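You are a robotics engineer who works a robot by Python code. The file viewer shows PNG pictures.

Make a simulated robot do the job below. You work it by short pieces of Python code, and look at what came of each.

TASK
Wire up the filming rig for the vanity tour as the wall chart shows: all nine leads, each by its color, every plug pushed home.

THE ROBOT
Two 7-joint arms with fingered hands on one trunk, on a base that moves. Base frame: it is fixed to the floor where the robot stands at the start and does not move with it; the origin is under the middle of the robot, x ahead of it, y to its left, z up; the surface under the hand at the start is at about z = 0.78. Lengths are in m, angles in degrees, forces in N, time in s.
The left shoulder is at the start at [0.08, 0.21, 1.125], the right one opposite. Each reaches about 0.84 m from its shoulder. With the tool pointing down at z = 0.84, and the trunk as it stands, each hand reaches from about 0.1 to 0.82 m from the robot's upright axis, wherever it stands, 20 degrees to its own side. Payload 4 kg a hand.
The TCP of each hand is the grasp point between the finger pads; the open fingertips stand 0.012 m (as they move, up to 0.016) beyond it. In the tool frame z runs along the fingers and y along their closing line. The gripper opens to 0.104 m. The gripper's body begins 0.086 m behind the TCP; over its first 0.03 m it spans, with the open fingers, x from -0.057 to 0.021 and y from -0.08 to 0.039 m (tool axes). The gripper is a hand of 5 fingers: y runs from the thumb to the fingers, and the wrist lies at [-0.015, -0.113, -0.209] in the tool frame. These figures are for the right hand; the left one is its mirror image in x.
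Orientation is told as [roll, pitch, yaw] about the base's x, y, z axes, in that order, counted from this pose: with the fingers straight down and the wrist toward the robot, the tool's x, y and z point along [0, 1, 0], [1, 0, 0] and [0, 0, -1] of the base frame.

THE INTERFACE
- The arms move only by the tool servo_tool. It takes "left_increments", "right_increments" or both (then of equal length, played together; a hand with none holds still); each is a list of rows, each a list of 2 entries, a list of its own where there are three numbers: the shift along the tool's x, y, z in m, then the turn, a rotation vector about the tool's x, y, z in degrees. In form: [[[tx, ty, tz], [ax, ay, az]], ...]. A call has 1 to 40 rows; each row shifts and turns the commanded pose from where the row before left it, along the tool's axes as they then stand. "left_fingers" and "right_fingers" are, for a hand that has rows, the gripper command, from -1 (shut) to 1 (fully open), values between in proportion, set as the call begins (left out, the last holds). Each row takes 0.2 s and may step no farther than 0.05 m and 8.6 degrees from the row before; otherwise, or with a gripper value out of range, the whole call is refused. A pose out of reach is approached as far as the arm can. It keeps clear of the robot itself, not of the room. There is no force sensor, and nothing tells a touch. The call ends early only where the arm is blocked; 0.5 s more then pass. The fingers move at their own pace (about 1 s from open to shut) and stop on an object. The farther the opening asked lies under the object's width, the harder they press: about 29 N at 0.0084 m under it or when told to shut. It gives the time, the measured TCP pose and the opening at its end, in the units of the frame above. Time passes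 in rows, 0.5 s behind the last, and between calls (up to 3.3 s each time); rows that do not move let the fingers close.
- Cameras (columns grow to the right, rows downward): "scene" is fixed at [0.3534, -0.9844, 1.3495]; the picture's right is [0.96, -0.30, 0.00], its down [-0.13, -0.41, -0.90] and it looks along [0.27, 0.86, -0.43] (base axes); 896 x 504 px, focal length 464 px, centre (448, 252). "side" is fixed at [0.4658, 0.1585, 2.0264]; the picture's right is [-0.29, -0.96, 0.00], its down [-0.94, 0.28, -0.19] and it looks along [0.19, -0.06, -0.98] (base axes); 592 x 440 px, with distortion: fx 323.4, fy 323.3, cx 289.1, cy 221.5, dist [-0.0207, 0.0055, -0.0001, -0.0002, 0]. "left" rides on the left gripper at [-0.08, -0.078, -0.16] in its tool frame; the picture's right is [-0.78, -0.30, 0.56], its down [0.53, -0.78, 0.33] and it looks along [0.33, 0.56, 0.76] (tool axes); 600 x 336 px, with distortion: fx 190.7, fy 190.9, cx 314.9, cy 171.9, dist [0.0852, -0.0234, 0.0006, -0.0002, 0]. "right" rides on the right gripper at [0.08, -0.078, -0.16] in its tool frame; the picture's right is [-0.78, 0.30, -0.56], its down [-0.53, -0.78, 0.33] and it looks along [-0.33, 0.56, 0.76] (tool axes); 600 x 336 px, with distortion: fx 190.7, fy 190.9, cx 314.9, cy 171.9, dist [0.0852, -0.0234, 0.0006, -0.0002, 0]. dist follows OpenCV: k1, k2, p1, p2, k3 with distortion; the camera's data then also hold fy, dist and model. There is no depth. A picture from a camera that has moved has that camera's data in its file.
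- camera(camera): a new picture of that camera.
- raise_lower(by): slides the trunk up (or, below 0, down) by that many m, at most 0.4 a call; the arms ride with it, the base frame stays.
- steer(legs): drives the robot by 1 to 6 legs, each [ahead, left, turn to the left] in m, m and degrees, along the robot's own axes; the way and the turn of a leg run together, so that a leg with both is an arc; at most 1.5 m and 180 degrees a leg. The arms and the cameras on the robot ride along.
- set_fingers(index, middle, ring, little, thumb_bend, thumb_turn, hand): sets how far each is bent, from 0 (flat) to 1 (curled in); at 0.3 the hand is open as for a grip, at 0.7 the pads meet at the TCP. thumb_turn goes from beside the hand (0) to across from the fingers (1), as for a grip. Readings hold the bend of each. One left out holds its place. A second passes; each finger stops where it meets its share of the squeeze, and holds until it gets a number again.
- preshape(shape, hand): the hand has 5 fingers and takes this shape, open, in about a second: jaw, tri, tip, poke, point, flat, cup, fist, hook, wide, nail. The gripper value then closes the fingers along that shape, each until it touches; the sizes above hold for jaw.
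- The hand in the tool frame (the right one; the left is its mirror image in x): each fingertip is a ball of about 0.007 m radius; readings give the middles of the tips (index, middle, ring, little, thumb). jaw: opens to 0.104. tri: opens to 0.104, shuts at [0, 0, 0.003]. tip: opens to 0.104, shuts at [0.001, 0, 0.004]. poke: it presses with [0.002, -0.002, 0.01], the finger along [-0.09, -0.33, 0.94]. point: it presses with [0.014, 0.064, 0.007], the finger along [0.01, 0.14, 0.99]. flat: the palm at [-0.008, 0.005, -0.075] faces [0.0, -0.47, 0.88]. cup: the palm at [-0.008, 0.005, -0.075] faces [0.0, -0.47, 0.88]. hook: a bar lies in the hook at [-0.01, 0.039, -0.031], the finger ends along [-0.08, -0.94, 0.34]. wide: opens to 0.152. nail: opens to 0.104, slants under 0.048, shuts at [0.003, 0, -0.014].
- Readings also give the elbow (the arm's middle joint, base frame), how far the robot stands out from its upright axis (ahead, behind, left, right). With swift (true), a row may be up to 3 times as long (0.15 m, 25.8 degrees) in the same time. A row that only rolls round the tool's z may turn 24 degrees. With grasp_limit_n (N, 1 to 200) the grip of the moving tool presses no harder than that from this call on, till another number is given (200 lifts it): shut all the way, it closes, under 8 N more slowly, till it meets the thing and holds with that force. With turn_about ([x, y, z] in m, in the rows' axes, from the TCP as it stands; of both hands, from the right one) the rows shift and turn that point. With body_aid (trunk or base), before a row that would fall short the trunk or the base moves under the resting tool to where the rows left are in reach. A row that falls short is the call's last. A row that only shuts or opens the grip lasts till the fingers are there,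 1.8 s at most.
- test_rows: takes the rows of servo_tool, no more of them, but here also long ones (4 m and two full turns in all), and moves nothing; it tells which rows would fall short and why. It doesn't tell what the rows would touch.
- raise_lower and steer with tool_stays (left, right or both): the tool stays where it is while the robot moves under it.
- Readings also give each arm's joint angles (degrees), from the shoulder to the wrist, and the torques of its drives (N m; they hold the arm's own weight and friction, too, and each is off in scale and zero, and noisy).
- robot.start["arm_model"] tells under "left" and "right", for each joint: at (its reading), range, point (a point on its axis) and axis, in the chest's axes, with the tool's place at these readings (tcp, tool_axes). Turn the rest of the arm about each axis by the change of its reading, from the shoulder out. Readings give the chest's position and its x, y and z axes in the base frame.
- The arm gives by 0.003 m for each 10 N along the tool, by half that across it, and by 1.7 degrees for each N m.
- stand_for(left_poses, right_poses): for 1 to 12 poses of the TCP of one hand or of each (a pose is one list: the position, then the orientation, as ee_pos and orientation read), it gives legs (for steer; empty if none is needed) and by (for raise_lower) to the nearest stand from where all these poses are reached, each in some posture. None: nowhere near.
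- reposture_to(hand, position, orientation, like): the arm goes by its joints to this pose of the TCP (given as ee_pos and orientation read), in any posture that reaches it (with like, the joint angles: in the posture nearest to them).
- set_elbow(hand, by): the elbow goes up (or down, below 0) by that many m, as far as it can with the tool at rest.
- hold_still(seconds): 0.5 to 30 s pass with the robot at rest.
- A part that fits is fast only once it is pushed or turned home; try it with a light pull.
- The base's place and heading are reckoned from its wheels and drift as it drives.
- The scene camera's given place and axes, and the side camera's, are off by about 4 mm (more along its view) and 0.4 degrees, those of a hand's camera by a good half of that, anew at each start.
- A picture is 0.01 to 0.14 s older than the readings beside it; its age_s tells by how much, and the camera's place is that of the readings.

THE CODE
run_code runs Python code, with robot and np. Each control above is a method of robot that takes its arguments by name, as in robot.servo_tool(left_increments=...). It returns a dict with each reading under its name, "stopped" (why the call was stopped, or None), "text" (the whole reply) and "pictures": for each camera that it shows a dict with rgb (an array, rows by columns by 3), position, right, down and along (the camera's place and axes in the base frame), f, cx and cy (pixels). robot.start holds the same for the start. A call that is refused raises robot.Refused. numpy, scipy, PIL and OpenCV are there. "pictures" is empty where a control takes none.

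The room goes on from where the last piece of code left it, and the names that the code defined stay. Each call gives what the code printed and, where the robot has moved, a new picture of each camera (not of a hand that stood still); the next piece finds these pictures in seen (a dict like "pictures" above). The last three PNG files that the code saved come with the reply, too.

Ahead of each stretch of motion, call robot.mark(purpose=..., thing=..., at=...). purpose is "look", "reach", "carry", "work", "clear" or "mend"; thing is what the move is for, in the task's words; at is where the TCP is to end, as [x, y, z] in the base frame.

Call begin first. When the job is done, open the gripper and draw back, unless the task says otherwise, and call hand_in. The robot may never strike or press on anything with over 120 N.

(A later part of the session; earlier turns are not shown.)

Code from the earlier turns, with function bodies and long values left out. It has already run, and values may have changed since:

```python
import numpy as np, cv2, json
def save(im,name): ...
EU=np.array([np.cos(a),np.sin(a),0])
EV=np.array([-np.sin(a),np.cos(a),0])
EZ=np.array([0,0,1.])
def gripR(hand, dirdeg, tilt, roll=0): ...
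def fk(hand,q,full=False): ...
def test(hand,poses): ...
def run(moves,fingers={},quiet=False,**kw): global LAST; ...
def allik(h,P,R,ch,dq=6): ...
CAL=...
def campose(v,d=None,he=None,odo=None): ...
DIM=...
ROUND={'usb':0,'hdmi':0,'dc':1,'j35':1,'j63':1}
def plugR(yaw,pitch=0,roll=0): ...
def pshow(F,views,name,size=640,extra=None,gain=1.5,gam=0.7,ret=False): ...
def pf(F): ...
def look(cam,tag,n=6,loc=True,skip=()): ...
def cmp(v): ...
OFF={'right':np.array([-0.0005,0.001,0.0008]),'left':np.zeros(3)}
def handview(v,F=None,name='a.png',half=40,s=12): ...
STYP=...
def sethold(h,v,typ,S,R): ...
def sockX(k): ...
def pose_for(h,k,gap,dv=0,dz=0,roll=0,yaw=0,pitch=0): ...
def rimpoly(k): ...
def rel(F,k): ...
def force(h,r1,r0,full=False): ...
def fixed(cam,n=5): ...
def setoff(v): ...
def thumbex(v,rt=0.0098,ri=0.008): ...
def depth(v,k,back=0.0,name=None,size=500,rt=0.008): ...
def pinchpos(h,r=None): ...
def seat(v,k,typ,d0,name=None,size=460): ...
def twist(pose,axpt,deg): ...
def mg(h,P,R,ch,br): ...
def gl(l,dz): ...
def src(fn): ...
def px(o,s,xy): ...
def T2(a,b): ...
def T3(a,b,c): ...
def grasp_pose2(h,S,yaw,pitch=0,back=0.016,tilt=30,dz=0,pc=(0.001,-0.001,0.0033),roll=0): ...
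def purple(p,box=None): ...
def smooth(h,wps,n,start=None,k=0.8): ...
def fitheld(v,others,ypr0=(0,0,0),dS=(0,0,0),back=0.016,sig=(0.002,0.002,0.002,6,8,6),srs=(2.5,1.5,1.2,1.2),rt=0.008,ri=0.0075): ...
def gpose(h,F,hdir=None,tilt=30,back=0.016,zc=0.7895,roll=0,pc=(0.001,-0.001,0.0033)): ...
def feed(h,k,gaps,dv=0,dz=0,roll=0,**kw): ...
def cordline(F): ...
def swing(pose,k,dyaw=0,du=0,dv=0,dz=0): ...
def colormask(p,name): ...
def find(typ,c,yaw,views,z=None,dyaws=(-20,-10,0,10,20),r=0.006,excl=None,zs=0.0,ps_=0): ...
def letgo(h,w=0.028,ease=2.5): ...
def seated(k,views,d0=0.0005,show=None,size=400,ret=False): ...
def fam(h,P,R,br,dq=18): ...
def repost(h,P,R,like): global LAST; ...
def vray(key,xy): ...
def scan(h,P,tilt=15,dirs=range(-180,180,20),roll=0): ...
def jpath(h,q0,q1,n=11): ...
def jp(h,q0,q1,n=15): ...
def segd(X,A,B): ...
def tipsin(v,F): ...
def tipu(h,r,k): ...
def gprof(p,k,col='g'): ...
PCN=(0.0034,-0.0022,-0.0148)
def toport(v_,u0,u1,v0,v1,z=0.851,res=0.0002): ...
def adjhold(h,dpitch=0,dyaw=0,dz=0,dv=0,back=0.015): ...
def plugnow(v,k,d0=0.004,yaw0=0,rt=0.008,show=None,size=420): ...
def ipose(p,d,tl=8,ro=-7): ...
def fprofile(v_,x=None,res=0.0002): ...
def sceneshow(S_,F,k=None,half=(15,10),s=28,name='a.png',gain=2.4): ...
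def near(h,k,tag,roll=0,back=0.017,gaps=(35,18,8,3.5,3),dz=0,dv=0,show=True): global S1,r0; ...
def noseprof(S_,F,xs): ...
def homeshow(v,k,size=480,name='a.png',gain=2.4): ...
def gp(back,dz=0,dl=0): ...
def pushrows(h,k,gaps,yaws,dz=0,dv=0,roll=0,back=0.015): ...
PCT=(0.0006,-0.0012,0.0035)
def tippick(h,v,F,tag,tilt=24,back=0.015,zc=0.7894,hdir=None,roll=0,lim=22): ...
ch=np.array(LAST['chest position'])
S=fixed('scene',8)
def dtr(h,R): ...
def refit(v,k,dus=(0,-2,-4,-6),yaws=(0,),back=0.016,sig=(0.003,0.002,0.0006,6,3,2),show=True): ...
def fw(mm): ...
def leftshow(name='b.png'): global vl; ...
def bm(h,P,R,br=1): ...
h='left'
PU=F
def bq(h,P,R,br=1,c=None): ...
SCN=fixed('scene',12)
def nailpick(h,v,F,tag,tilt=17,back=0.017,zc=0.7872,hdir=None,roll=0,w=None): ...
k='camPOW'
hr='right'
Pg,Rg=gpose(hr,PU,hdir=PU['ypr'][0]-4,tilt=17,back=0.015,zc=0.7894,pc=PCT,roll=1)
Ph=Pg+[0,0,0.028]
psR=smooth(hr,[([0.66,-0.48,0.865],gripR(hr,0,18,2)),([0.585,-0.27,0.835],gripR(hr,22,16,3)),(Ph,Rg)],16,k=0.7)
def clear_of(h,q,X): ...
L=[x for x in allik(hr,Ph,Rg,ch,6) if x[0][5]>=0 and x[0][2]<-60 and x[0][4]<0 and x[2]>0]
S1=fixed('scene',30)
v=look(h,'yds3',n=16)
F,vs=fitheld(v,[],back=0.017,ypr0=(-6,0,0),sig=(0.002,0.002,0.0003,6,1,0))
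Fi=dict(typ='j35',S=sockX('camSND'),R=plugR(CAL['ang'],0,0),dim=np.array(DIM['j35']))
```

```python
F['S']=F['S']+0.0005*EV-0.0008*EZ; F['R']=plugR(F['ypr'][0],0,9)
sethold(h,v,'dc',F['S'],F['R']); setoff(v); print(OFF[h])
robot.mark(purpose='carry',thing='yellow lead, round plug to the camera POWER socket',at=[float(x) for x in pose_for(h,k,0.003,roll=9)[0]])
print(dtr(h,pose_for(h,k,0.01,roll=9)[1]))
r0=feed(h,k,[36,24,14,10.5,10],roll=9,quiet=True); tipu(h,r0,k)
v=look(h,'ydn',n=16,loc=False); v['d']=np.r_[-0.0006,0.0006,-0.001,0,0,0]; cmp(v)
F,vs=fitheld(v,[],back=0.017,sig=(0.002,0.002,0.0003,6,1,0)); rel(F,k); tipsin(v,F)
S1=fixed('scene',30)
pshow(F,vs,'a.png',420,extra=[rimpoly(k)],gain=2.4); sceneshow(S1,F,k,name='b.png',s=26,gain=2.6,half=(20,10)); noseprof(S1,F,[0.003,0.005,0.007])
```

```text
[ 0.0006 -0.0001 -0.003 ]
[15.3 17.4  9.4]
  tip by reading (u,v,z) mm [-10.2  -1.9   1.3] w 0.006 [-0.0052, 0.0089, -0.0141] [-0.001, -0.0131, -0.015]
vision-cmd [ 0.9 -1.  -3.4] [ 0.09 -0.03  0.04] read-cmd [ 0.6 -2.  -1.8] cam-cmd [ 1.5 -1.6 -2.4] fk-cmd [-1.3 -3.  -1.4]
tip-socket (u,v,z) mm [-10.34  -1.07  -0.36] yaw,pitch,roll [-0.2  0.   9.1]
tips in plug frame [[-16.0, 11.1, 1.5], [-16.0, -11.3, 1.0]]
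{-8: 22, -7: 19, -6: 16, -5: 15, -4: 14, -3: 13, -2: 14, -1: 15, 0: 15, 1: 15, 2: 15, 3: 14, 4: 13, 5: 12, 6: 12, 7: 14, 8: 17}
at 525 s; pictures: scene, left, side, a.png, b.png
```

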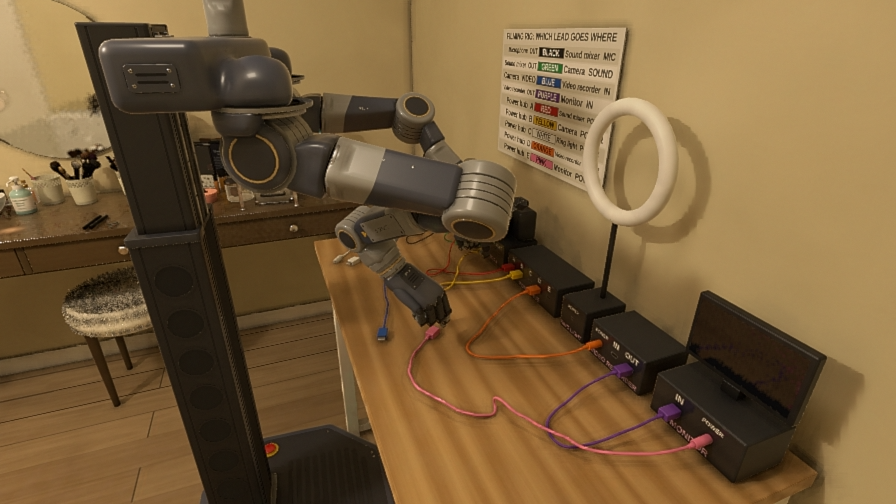

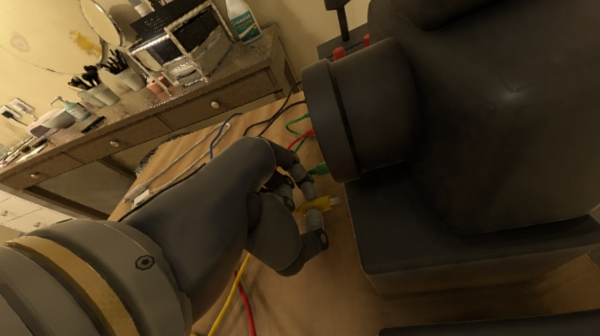

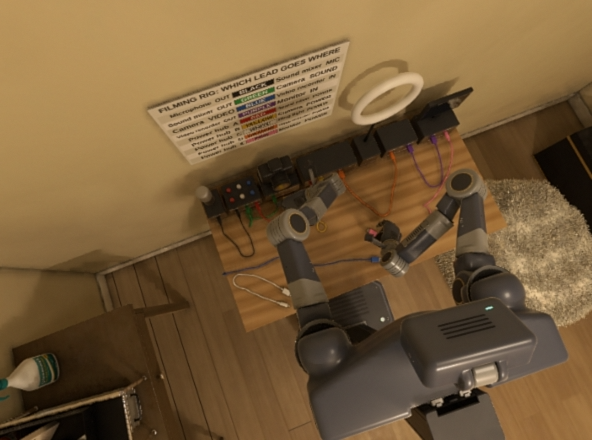

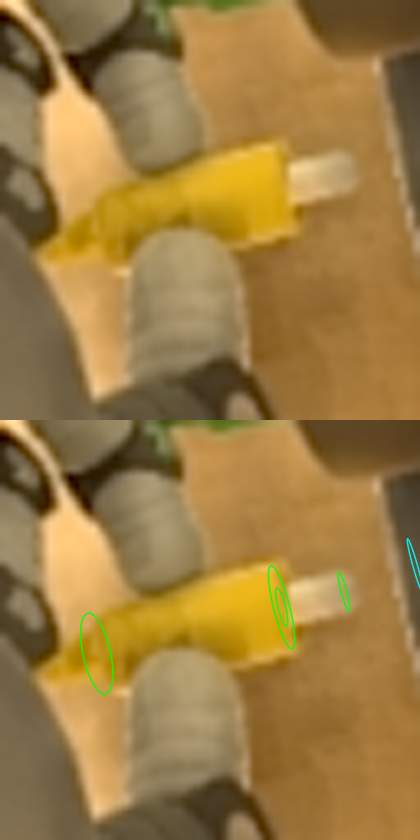

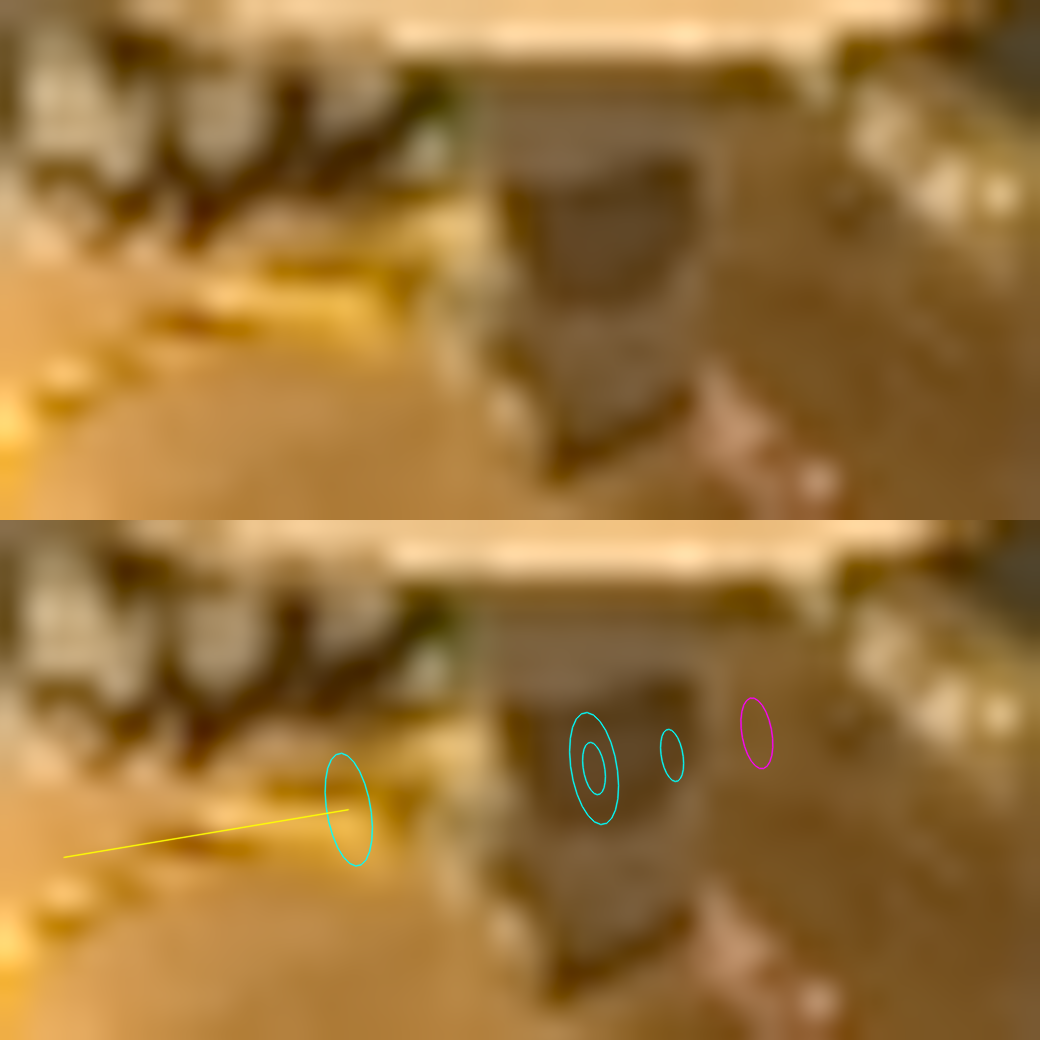

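```python
robot.mark(purpose='work',thing='push the yellow plug into the camera POWER socket',at=[float(x) for x in pose_for(h,k,-0.009,roll=9)[0]])
r=feed(h,k,[6,3,0.5,-2,-4,-4],roll=9,dv=1.1,dz=0.3,quiet=True); tipu(h,r,k); force(h,r,r0)
def lk(tag):
    v=look(h,tag,n=16,loc=False); v['d']=np.r_[-0.0006,0.0006,-0.001,0,0,0] if h=='left' else np.zeros(6); cmp(v); return v
v=lk('ydin'); homeshow(v,k,gain=2.8)
```

```text
tip by reading (u,v,z) mm [ 2.3 -0.8  1.8] w 0.0063 [-0.0034, 0.0096, -0.0143] [-0.001, -0.0131, -0.015]
hand pushes (u,v,z) N [2.7 1.  0. ] resid [-0.18  0.01  0.11 -0.79  0.1   0.02 -0.07]
vision-cmd [-1.1 -1.2 -4.4] [ 0.16 -0.07 -0.07] read-cmd [-0.9 -2.1 -1.6] cam-cmd [-0.5 -1.8 -3.4] fk-cmd [-3.1 -3.  -2.7]
tips in plug frame [[-25.2, 11.2, 1.9], [-23.4, -11.3, -1.9]]
at 527 s; pictures: scene, left, side, a.png
```

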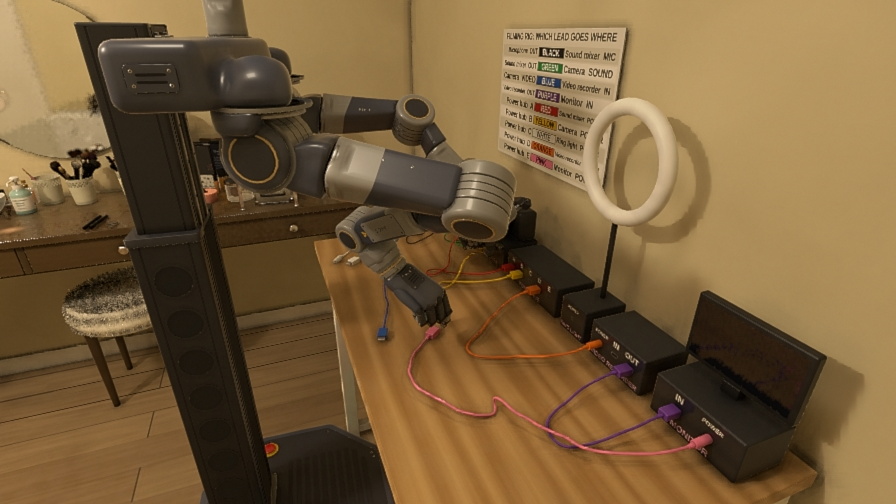

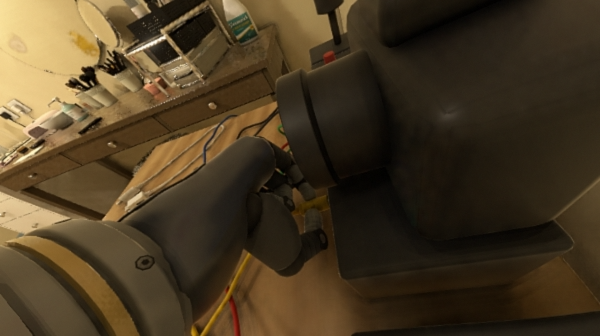

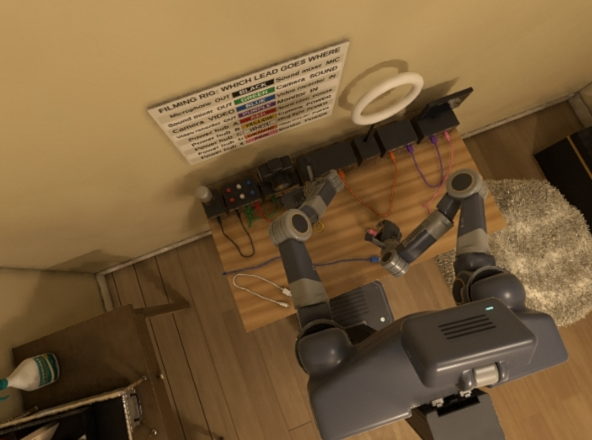

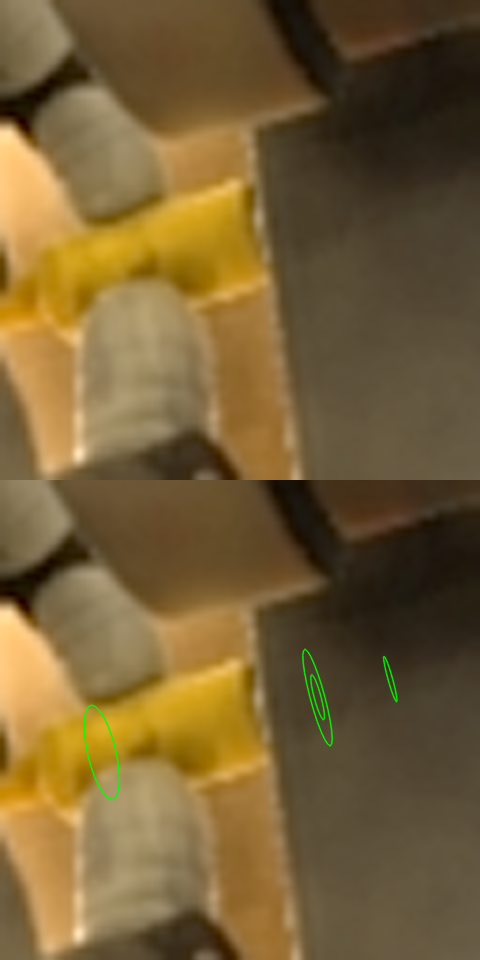

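```python
r=feed(h,k,[-5.5,-7,-7],roll=9,dv=1.1,dz=0.6,quiet=True); tipu(h,r,k); force(h,r,r0)
v=lk('ydin2'); homeshow(v,k,gain=2.8)
```

```text
tip by reading (u,v,z) mm [ 3.8 -2.4 -0.3] w 0.0059 [-0.0034, 0.0096, -0.0143] [-0.001, -0.0131, -0.015]
hand pushes (u,v,z) N [ 5.8  1.5 -0.5] resid [ 0.06  0.41  0.13 -0.69  0.13  0.   -0.06]
vision-cmd [-3.2 -2.3 -6.1] [ 0.08  0.09 -0.08] read-cmd [-2.3 -3.8 -3.9] cam-cmd [-2.6 -2.9 -5.1] fk-cmd [-4.3 -2.9 -2.5]
tips in plug frame [[-24.3, 10.3, 0.6], [-22.5, -12.2, -3.2]]
at 528 s; pictures: scene, side, a.png
```

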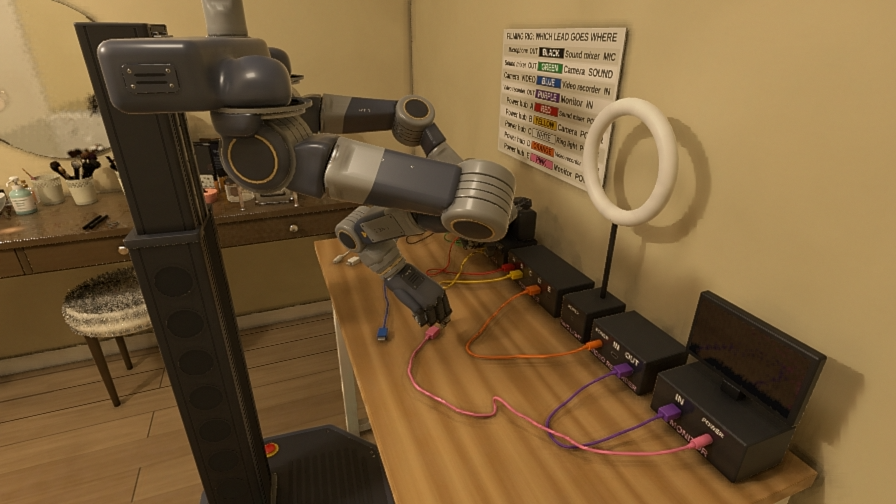

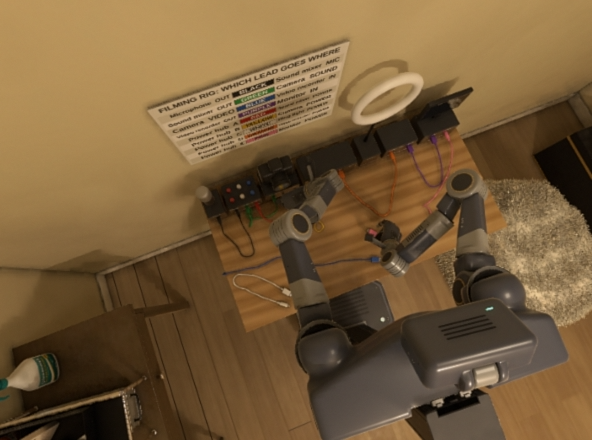

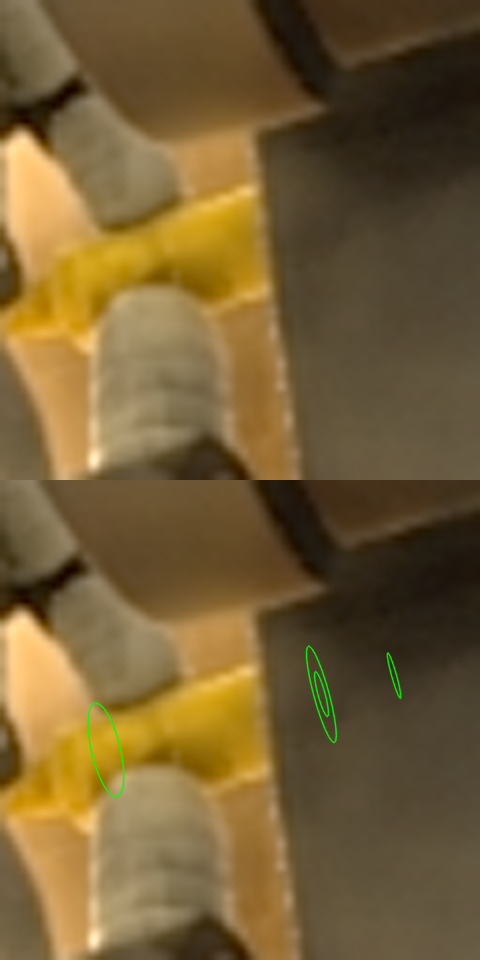

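```python
ps=pushrows(h,k,[-7.5],[0],dz=2.2,dv=1.8,roll=9)+pushrows(h,k,[-10],[0.5],dz=3.0,dv=2.2,roll=9)+pushrows(h,k,[-13,-13],[1,1],dz=3.6,dv=2.6,roll=9)
r=run({h:ps},quiet=True); tipu(h,r,k); force(h,r,r0)
v=lk('ydin3'); homeshow(v,k,gain=2.8)
```

```text
tip by reading (u,v,z) mm [6.6 1.4 3.9] w 0.0058 [-0.0034, 0.0096, -0.0143] [0.0008, -0.0121, -0.0167]
hand pushes (u,v,z) N [11.2  2.3  0.3] resid [ 0.05  0.39  0.28 -1.21  0.22  0.01 -0.07]
vision-cmd [-5.6 -1.5 -5.1] [-0.14  0.28  0.07] read-cmd [-5.7 -2.3 -2.7] cam-cmd [-5.  -2.1 -4.1] fk-cmd [-6.6 -3.6 -2. ]
tips in plug frame [[-20.8, 12.8, 4.5], [-21.0, -9.3, 2.0]]
at 529 s; pictures: scene, left, side, a.png
```

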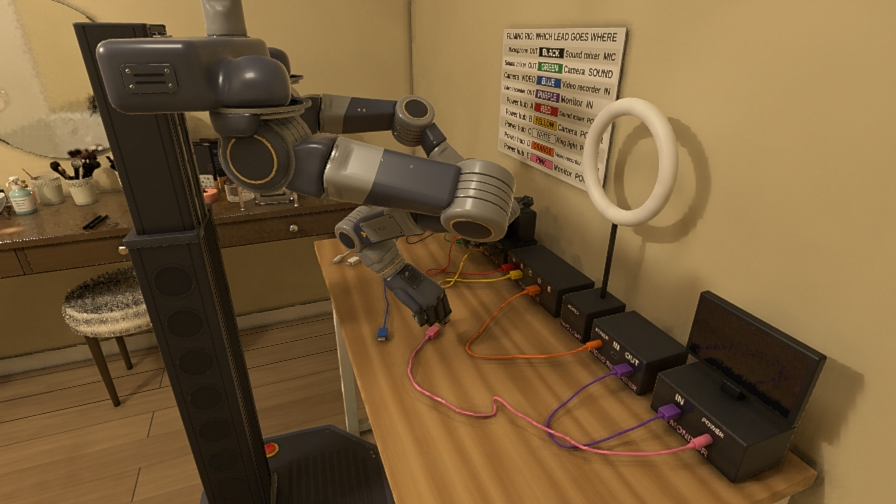

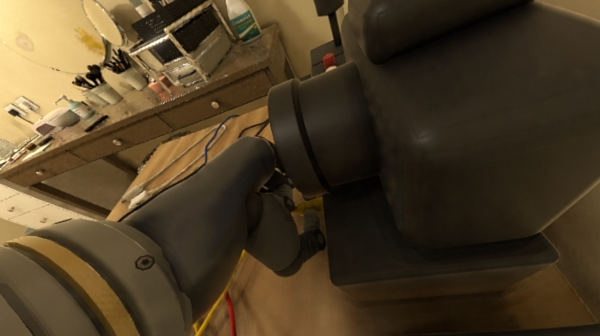

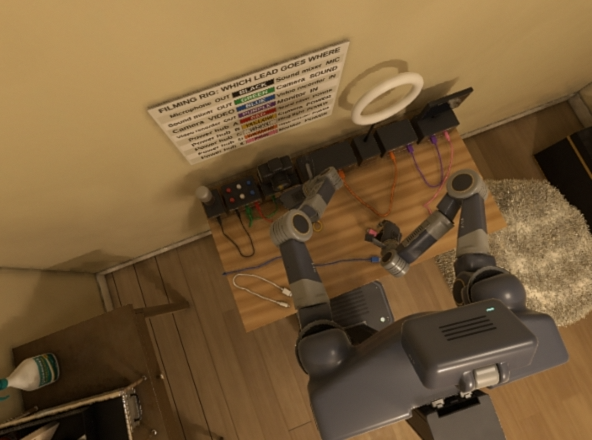

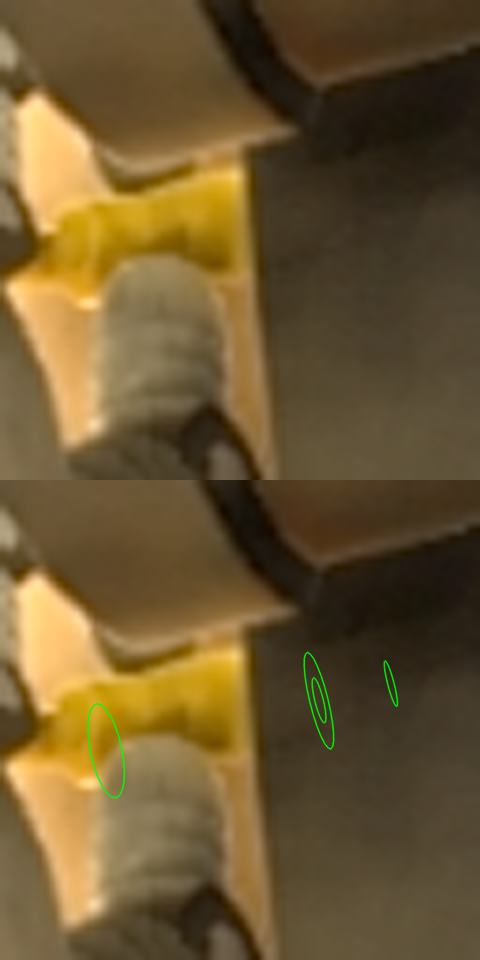

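```python
ps=[]
for g,y,dz,dv in [(-13.5,1.5,2.8,1.7),(-14.5,2,2.2,1.0),(-16,2,1.9,0.6),(-18,2,1.9,0.6),(-18,2,1.9,0.6)]: ps+=pushrows(h,k,[g],[y],dz=dz,dv=dv,roll=9)
r=run({h:ps},quiet=True); tipu(h,r,k); force(h,r,r0)
v=lk('ydin4'); homeshow(v,k,gain=2.8)
```

```text
tip by reading (u,v,z) mm [11.5 -0.5  2.7] w 0.0059 [-0.0034, 0.0096, -0.0143] [0.0008, -0.0121, -0.0167]
hand pushes (u,v,z) N [13.6 -0.4 -1.5] resid [ 0.02  0.52  0.12 -1.01  0.14  0.01 -0.14]
vision-cmd [-5.6 -1.1 -3.9] [-0.05  0.48  0.2 ] read-cmd [-5.7 -2.6 -2.1] cam-cmd [-5.  -1.7 -2.9] fk-cmd [-7.5 -2.  -1.6]
tips in plug frame [[-15.9, 11.1, 4.1], [-15.6, -11.0, 1.5]]
at 530 s; pictures: scene, left, side, a.png
```

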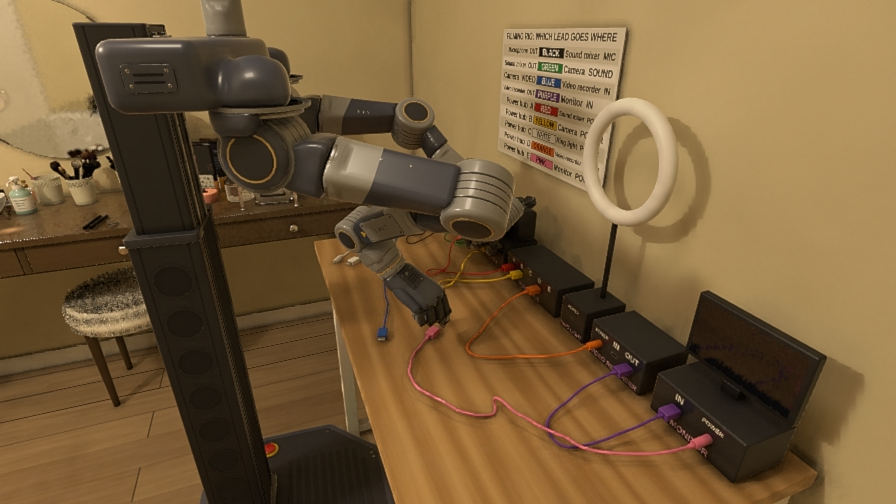

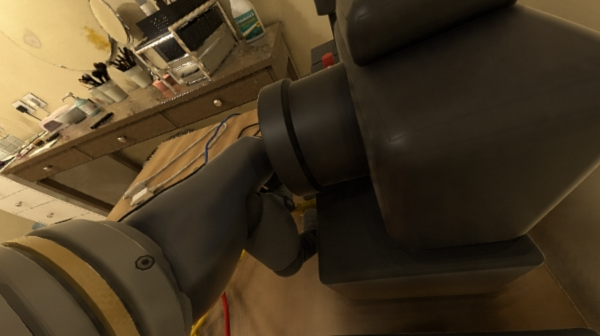

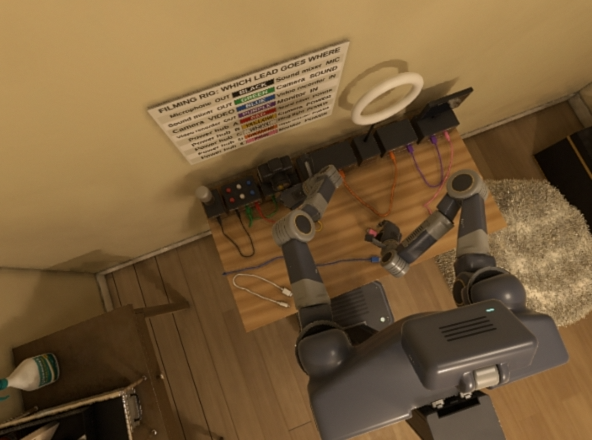

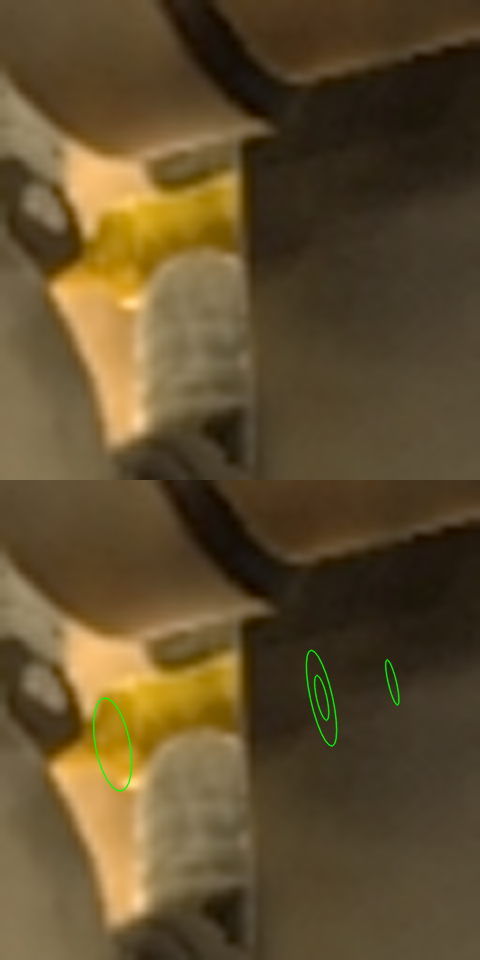

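```python
ps=[]
for g,y,dz,dv in [(-20,2,1.6,0.6),(-20,2,1.6,0.6),(-15,1.5,1.2,0.6),(-10,0.5,0.6,0.4),(-6,0,0,0),(-6,0,0,0)]: ps+=pushrows(h,k,[g],[y],dz=dz,dv=dv,roll=9)
r=run({h:ps},quiet=True); tipu(h,r,k); force(h,r,r0)
v=lk('ydpull'); homeshow(v,k,gain=2.8)
```

```text
tip by reading (u,v,z) mm [ 8.3 -1.2  1.1] w 0.0054 [-0.0038, 0.008, -0.0144] [-0.0019, -0.0125, -0.0146]
hand pushes (u,v,z) N [-2.9  1.5 -1.8] resid [ 0.15  0.02  0.24 -0.34  0.12 -0.01  0.07]
vision-cmd [ 3.  -0.3 -3.7] [-0.13 -0.1  -0.03] read-cmd [ 3.  -1.2 -2. ] cam-cmd [ 3.6 -0.9 -2.7] fk-cmd [ 1.1 -1.4 -0.2]
tips in plug frame [[-18.4, 9.3, 2.2], [-16.4, -10.9, -1.5]]
at 531 s; pictures: scene, side, a.png
```

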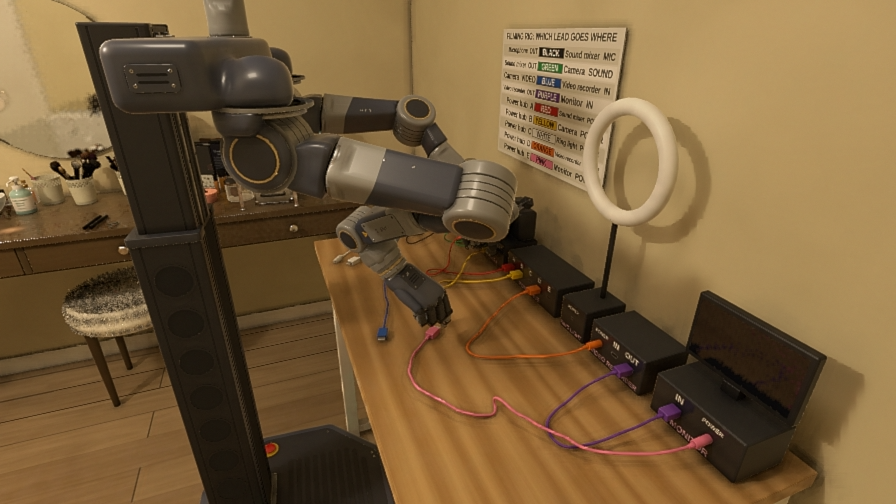

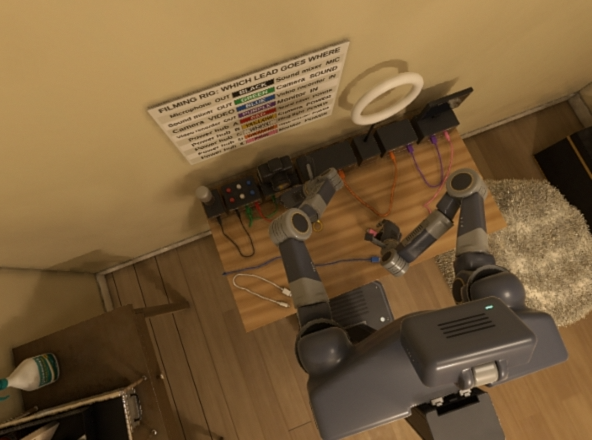

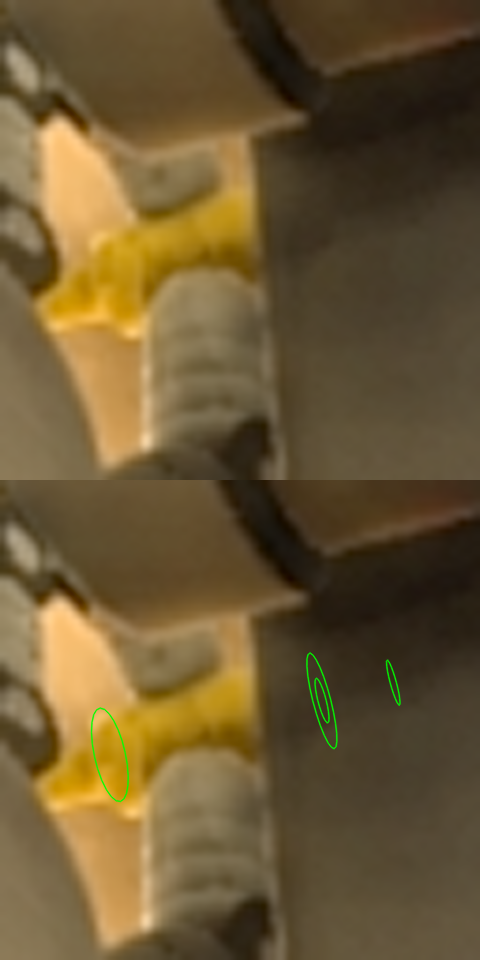

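```python
def sockpose(h,k,typ,tilt,roll):
    Fm=dict(typ=typ,S=sockX(k)+0.008*EU,R=plugR(CAL['ang'],0,0),ypr=[CAL['ang'],0,0]); return gpose(h,Fm,tilt=tilt,back=0.016,zc=0.82,pc=PCN if ROUND[typ] else PCT,roll=roll)
def bq(h,P,R,br=1,c=None,dq=6):
    L=[x for x in allik(h,P,R,ch if c is None else c,dq) if x[0][5]*br>=0 and x[0][2]<-60 and x[0][4]<0]
    if not L: return '--'
    q,el,m=max(L,key=lambda x:x[2]); return '%d %s'%(m,np.round(q).astype(int).tolist())
for ro in (0,-15,-25,-35): print('left ring',ro,bq('left',*sockpose('left','ring','dc',17,ro)))
for t in (17,24): print('left C',t,bq('left',*sockpose('left','C','usb',t,0)),'left camVID',bq('left',*sockpose('left','camVID','hdmi',t,0)),'right camVID',bq('right',*sockpose('right','camVID','hdmi',t,0)))
for hh in ('right','left'):
  print(hh)
  for x,y in [(0.42,0.2),(0.46,0.15),(0.5,0.2),(0.5,0.1),(0.55,0.15),(0.55,0.05)]:
    print(x,y,[(d,bq(hh,[x,y,0.773],gripR(hh,d,17,0)).split()[0]) for d in (-180,-150,-120,-90,60,90,120,150)])
```

```text
left ring 0 --
left ring -15 --
left ring -25 --
left ring -35 --
left C 17 -- left camVID 26 [0, 82, -120, 57, -110, 89, -16] right camVID --
left C 24 14 [-35, 77, -132, 16, -91, 88, -20] left camVID 26 [2, 81, -120, 62, -117, 89, -7] right camVID --
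right
0.42 0.2 [(-180, '13'), (-150, '39'), (-120, '--'), (-90, '--'), (60, '27'), (90, '27'), (120, '17'), (150, '17')]
0.46 0.15 [(-180, '15'), (-150, '47'), (-120, '15'), (-90, '--'), (60, '27'), (90, '21'), (120, '11'), (150, '17')]
0.5 0.2 [(-180, '26'), (-150, '16'), (-120, '--'), (-90, '--'), (60, '32'), (90, '27'), (120, '18'), (150, '34')]
0.5 0.1 [(-180, '21'), (-150, '51'), (-120, '26'), (-90, '--'), (60, '27'), (90, '17'), (120, '4'), (150, '23')]
0.55 0.15 [(-180, '31'), (-150, '20'), (-120, '--'), (-90, '--'), (60, '31'), (90, '21'), (120, '14'), (150, '36')]
0.55 0.05 [(-180, '27'), (-150, '49'), (-120, '27'), (-90, '--'), (60, '26'), (90, '13'), (120, '0'), (150, '30')]
left
0.42 0.2 [(-180, '14'), (-150, '3'), (-120, '--'), (-90, '--'), (60, '9'), (90, '15'), (120, '21'), (150, '21')]
0.46 0.15 [(-180, '21'), (-150, '9'), (-120, '--'), (-90, '--'), (60, '15'), (90, '21'), (120, '26'), (150, '27')]
0.5 0.2 [(-180, '25'), (-150, '15'), (-120, '4'), (-90, '--'), (60, '15'), (90, '21'), (120, '25'), (150, '27')]
0.5 0.1 [(-180, '28'), (-150, '15'), (-120, '3'), (-90, '--'), (60, '21'), (90, '24'), (120, '27'), (150, '33')]
0.55 0.15 [(-180, '34'), (-150, '22'), (-120, '13'), (-90, '-14'), (60, '21'), (90, '21'), (120, '27'), (150, '33')]
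0.55 0.05 [(-180, '40'), (-150, '26'), (-120, '9'), (-90, '--'), (60, '21'), (90, '26'), (120, '30'), (150, '37')]
at 531 s; pictures: none, as the robot has not moved
```

```python
Pn,Rn=pushrows(h,k,[-9],[0],dz=0.5,dv=0.6,roll=9)[0]
Pw=np.array([0.715,0.11,0.865]); Rw=gripR(h,4,19,4)
robot.mark(purpose='clear',thing='yellow plug in the camera',at=[0.68,0.46,0.88])
r=run({h:[(Pn,Rn)]*3},{h:fw(19)},quiet=True)
r=run({h:smooth(h,[(Pn+[0,0,0.02]-0.009*EU-0.002*EV,Rn),(Pw,Rw)],7)})
v=look(h,'ydaway',n=20,loc=True); cmp(v); p=campose(v)
ims=[seated(kk,[(h,p)],size=360) for kk in ('mixPOW','camSND','camPOW','A','B')]
save(np.hstack(ims),'a.png')
```

```text
left t 533.9 stop None pos [0.713  0.1091 0.8641] err mm [-2.  -0.9 -0.9] rot err [-0.12  0.29  0.22] w 0.0192
   q [11.7, 96.1, -129.4, 89.5, -105.2, 89.9, 1.2] elbow [0.5898, 0.2024, 1.2422] chest [0.2254, -0.0819, 1.1979] tips [-0.0019, 0.0163, -0.0128] [-0.0026, -0.0186, -0.0145]
loc left ydaway ['mixPOW', 'camSND', 'camPOW', 'camVID'] rms 0.08 d [-0.9 -0.2 -1.4] [-0.03  0.04 -0.08] sd [0.35 0.31 0.35]
vision-cmd [-1.2 -1.2 -3.6] [-0.11  0.4   0.16] read-cmd [-2.  -0.9 -0.9] cam-cmd [-0.3 -1.  -2.2] fk-cmd [-2.1 -2.3  1. ]
mixPOW shoulder gap mm -0.1 +- 0.9 sc 0.3 tip-socket (u,v,z) mm [9.08 0.17 0.09] yaw,pitch,roll [ 1.3 -0.8  0. ]
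camSND shoulder gap mm 1.0 +- 0.9 sc 0.33 tip-socket (u,v,z) mm [12.98  0.26  0.08] yaw,pitch,roll [-0.  -0.8 -0. ]
camPOW shoulder gap mm 1.1 +- 0.5 sc 0.56 tip-socket (u,v,z) mm [7.92 0.49 0.3 ] yaw,pitch,roll [ 2.4 -0.8 -0. ]
code33:58: RuntimeWarning: invalid value encountered in scalar divide
  return dict(S=S,R=R,ypr=x[3:6].copy(),dim=d,sd=sd,typ=typ,sc=round(float(np.sqrt((W*np.minimum(r*r,1)).sum()/W.sum())),2),pts=[(q[3],q[5]) for q in data])
A shoulder gap mm 0.5 +- 4.0 sc nan tip-socket (u,v,z) mm [ 8.5 -0.   0. ] yaw,pitch,roll [ 0. -0.  0.]
Traceback (most recent call last):
  File "code108", line 5, in seated
    return pshow(F,views,show,size,extra=[rimpoly(k)],gain=2.2,ret=show is None)
  File "code18", line 86, in pshow
    im,f,o=zoom(p,(uv.min(0)+uv.max(0))/2,(hf,hf),s,gain,gam); pad=np.zeros((size,size,3),np.uint8); pad[:im.shape[0],:im.shape[1]]=im[:size,:size]; im=pad; raw.append(im.copy())
           ~~~~^^^^^^^^^^^^^^^^^^^^^^^^^^^^^^^^^^^^^^^^^^^^^^
  File "code15", line 12, in zoom
    im=gcrop(p,x0,y0,x0+2*half[0],y0+2*half[1],s,gain=gain,gam=gam).copy()
       ~~~~~^^^^^^^^^^^^^^^^^^^^^^^^^^^^^^^^^^^^^^^^^^^^^^^^^^^^^^^
  File "code5", line 4, in gcrop
    c=cv2.resize(im[y0:y1,x0:x1],None,fx=s,fy=s,interpolation=cv2.INTER_CUBIC)
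cv2.error: OpenCV(4.12.0) /io/opencv/modules/imgproc/src/resize.cpp:4208: error: (-215:Assertion failed) !ssize.empty() in function 'resize'
at 534 s; pictures: scene, left, side
```

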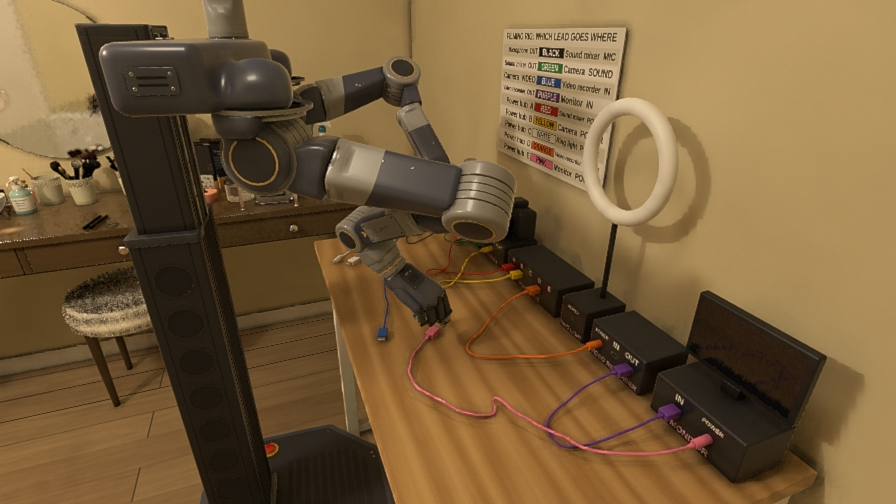

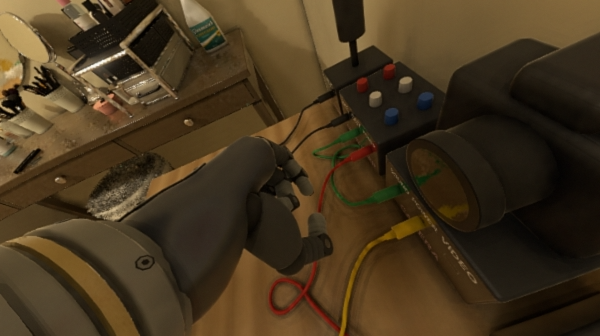

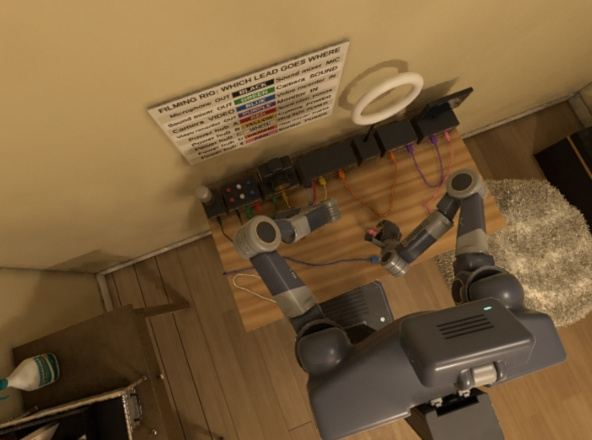

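```python
ims=[]
for kk in ('mic','mixMIC','mixOUT','mixPOW','camSND','camPOW'):
    Fi=dict(typ=STYP[kk],S=sockX(kk),R=plugR(CAL['ang'],0,0),dim=np.array(DIM[STYP[kk]]))
    ims.append(pshow(Fi,[(h,p)],None,400,gain=3.0,ret=True))
save(np.hstack(ims[3:]),'a.png'); save(np.hstack(ims[:3]),'b.png')
vr=look(hr,'puh',n=12); cmp(vr); pr=campose(vr)
FP=find('usb',PU['S'][:2],PU['ypr'][0],[(hr,pr)],dyaws=(-6,0,6),r=0.003,excl={hr:thumbex(vr,0.008)}); pf(FP); tipsin(vr,FP); handview(vr,FP,'c.png',45,6)
```

```text
loc right puh ['B', 'C', 'D', 'E', 'ring', 'recPOW', 'recIN', 'recOUT', 'monIN', 'monPOW'] rms 0.15 d [-0.2  0.8  0.7] [ 0.08 -0.03  0.06] sd [0.37 0.31 0.47]
vision-cmd [-0.9  1.4  1.1] [-0.05  0.02 -0.2 ] read-cmd [-1.1  0.3  0.4] cam-cmd [-0.9  0.4  0.5] fk-cmd [-1.   1.   1.9]
usb S [ 0.5676 -0.1988  0.7867] ypr [42.  0.  0.] dim [28.  18.8 11.2  9.  12.   4.2] sd [0.22 0.19 0.  ] [0.8 0.  0. ] 0.21
tips in plug frame [[-14.8, -25.9, 30.3], [-12.0, 23.7, 33.1]]
at 534 s; pictures: a.png, b.png, c.png
```

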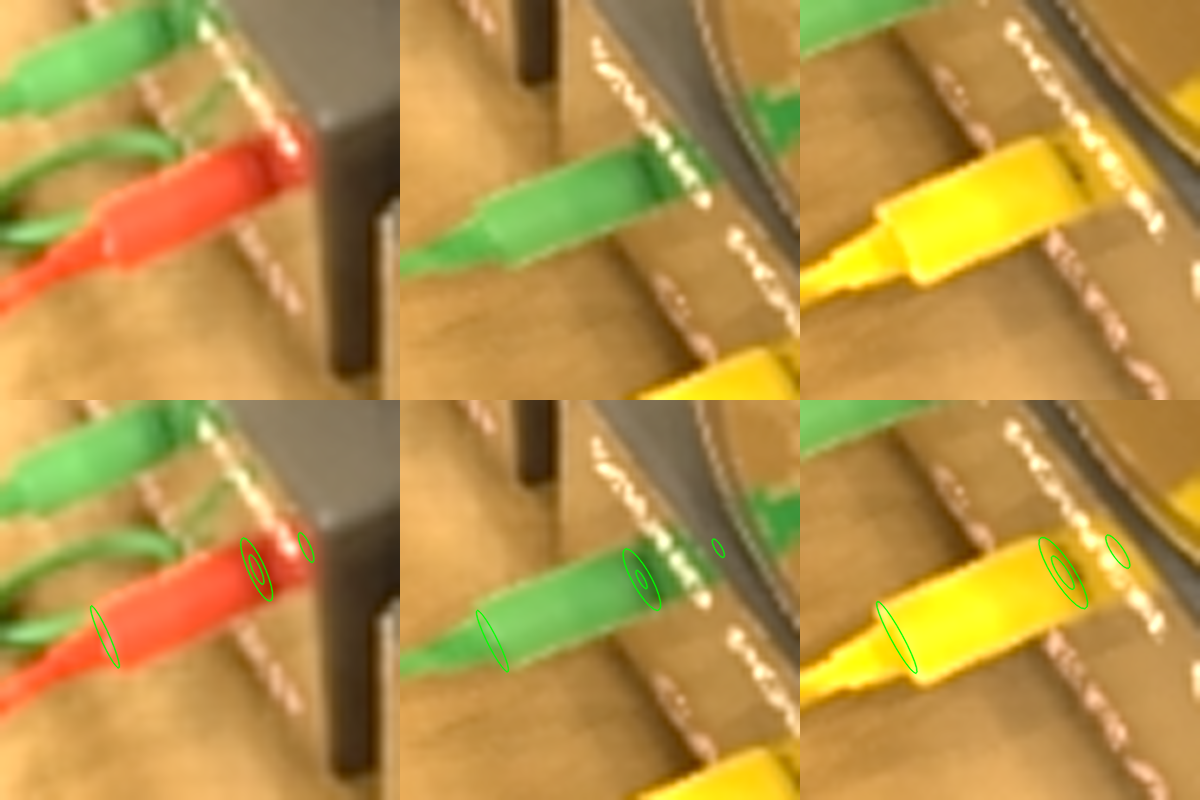

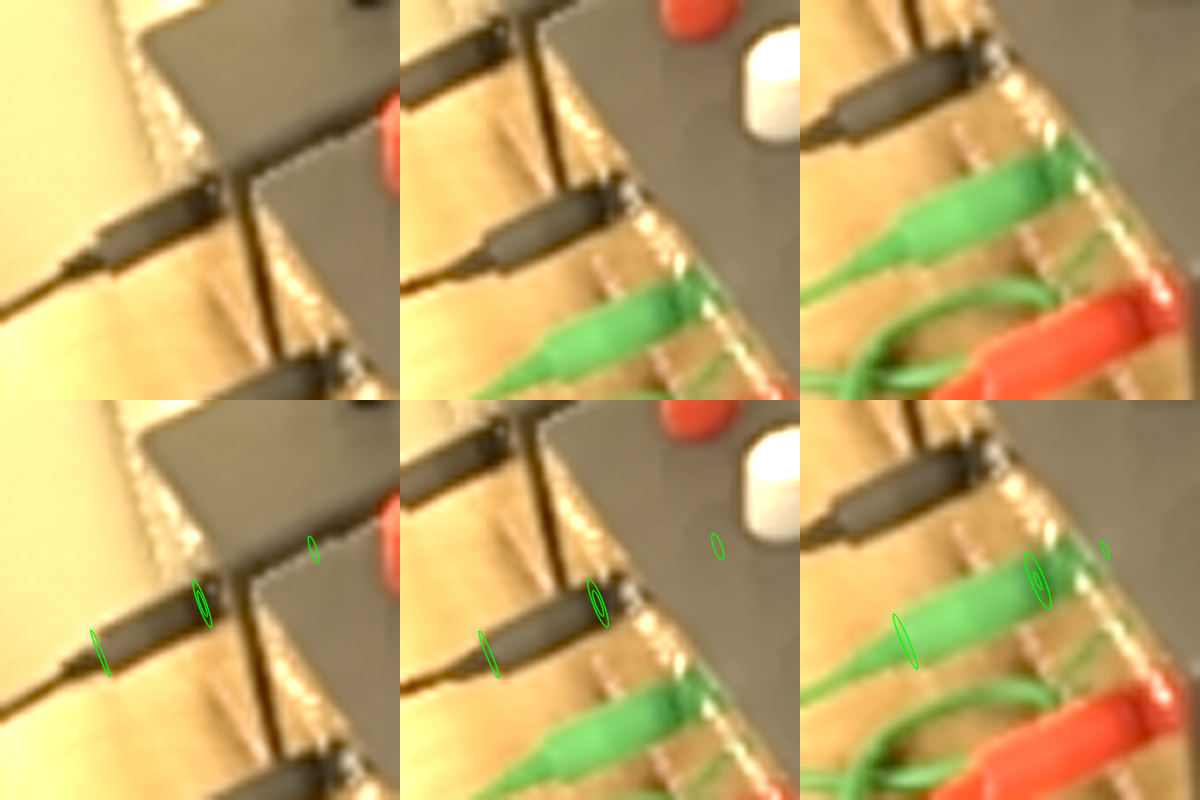

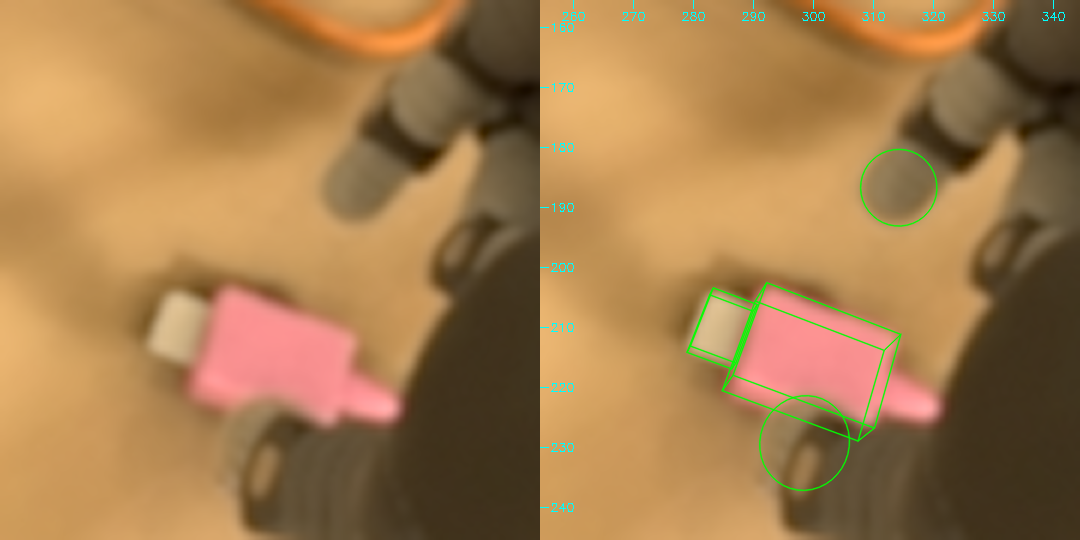

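```python
h='right'; k='E'
robot.mark(purpose='reach',thing='pink lead, flat plug',at=[float(x) for x in Pg])
v,F=tippick(h,vr,FP,'pug2',tilt=18,back=0.016,hdir=FP['ypr'][0]-2)
```

```text
step [-0.0031 -0.0009 -0.0291]
right t 537.0 stop None pos [ 0.5542 -0.2111  0.7933] err mm [-1.5  1.2  1.9] rot err [-0.36 -0.04 -0.27] w 0.0115
   q [18.7, 71.6, -139.4, 119.2, -155.2, 97.8, 0.9] elbow [0.5691, -0.3994, 1.1169] chest [0.2254, -0.082, 1.1979] tips [0.001, 0.0141, 0.0031] [0.0, -0.0134, 0.0029]
loc right pug2 ['nHub2'] rms 0.00 d [ 0. -0.  0.] [-0. -0. -0.] sd [0.9  0.53 0.69]
vision-cmd [-0.4  2.   1.8] [-0.45 -0.03 -0.26] read-cmd [-1.5  1.2  1.9] cam-cmd [-0.4  2.1  1.7] fk-cmd [-0.9  1.3  2.4]
usb S [ 0.5689 -0.199   0.7866] ypr [40.7  0.   0. ] dim [28.  18.8 11.2  9.  12.   4.2] sd [0.2  0.18 0.  ] [0.8 0.  0. ] 0.25
tips in plug frame [[-16.0, -13.8, 4.0], [-16.5, 13.7, 3.8]]
at 537 s; pictures: scene, right, side, a.png
```

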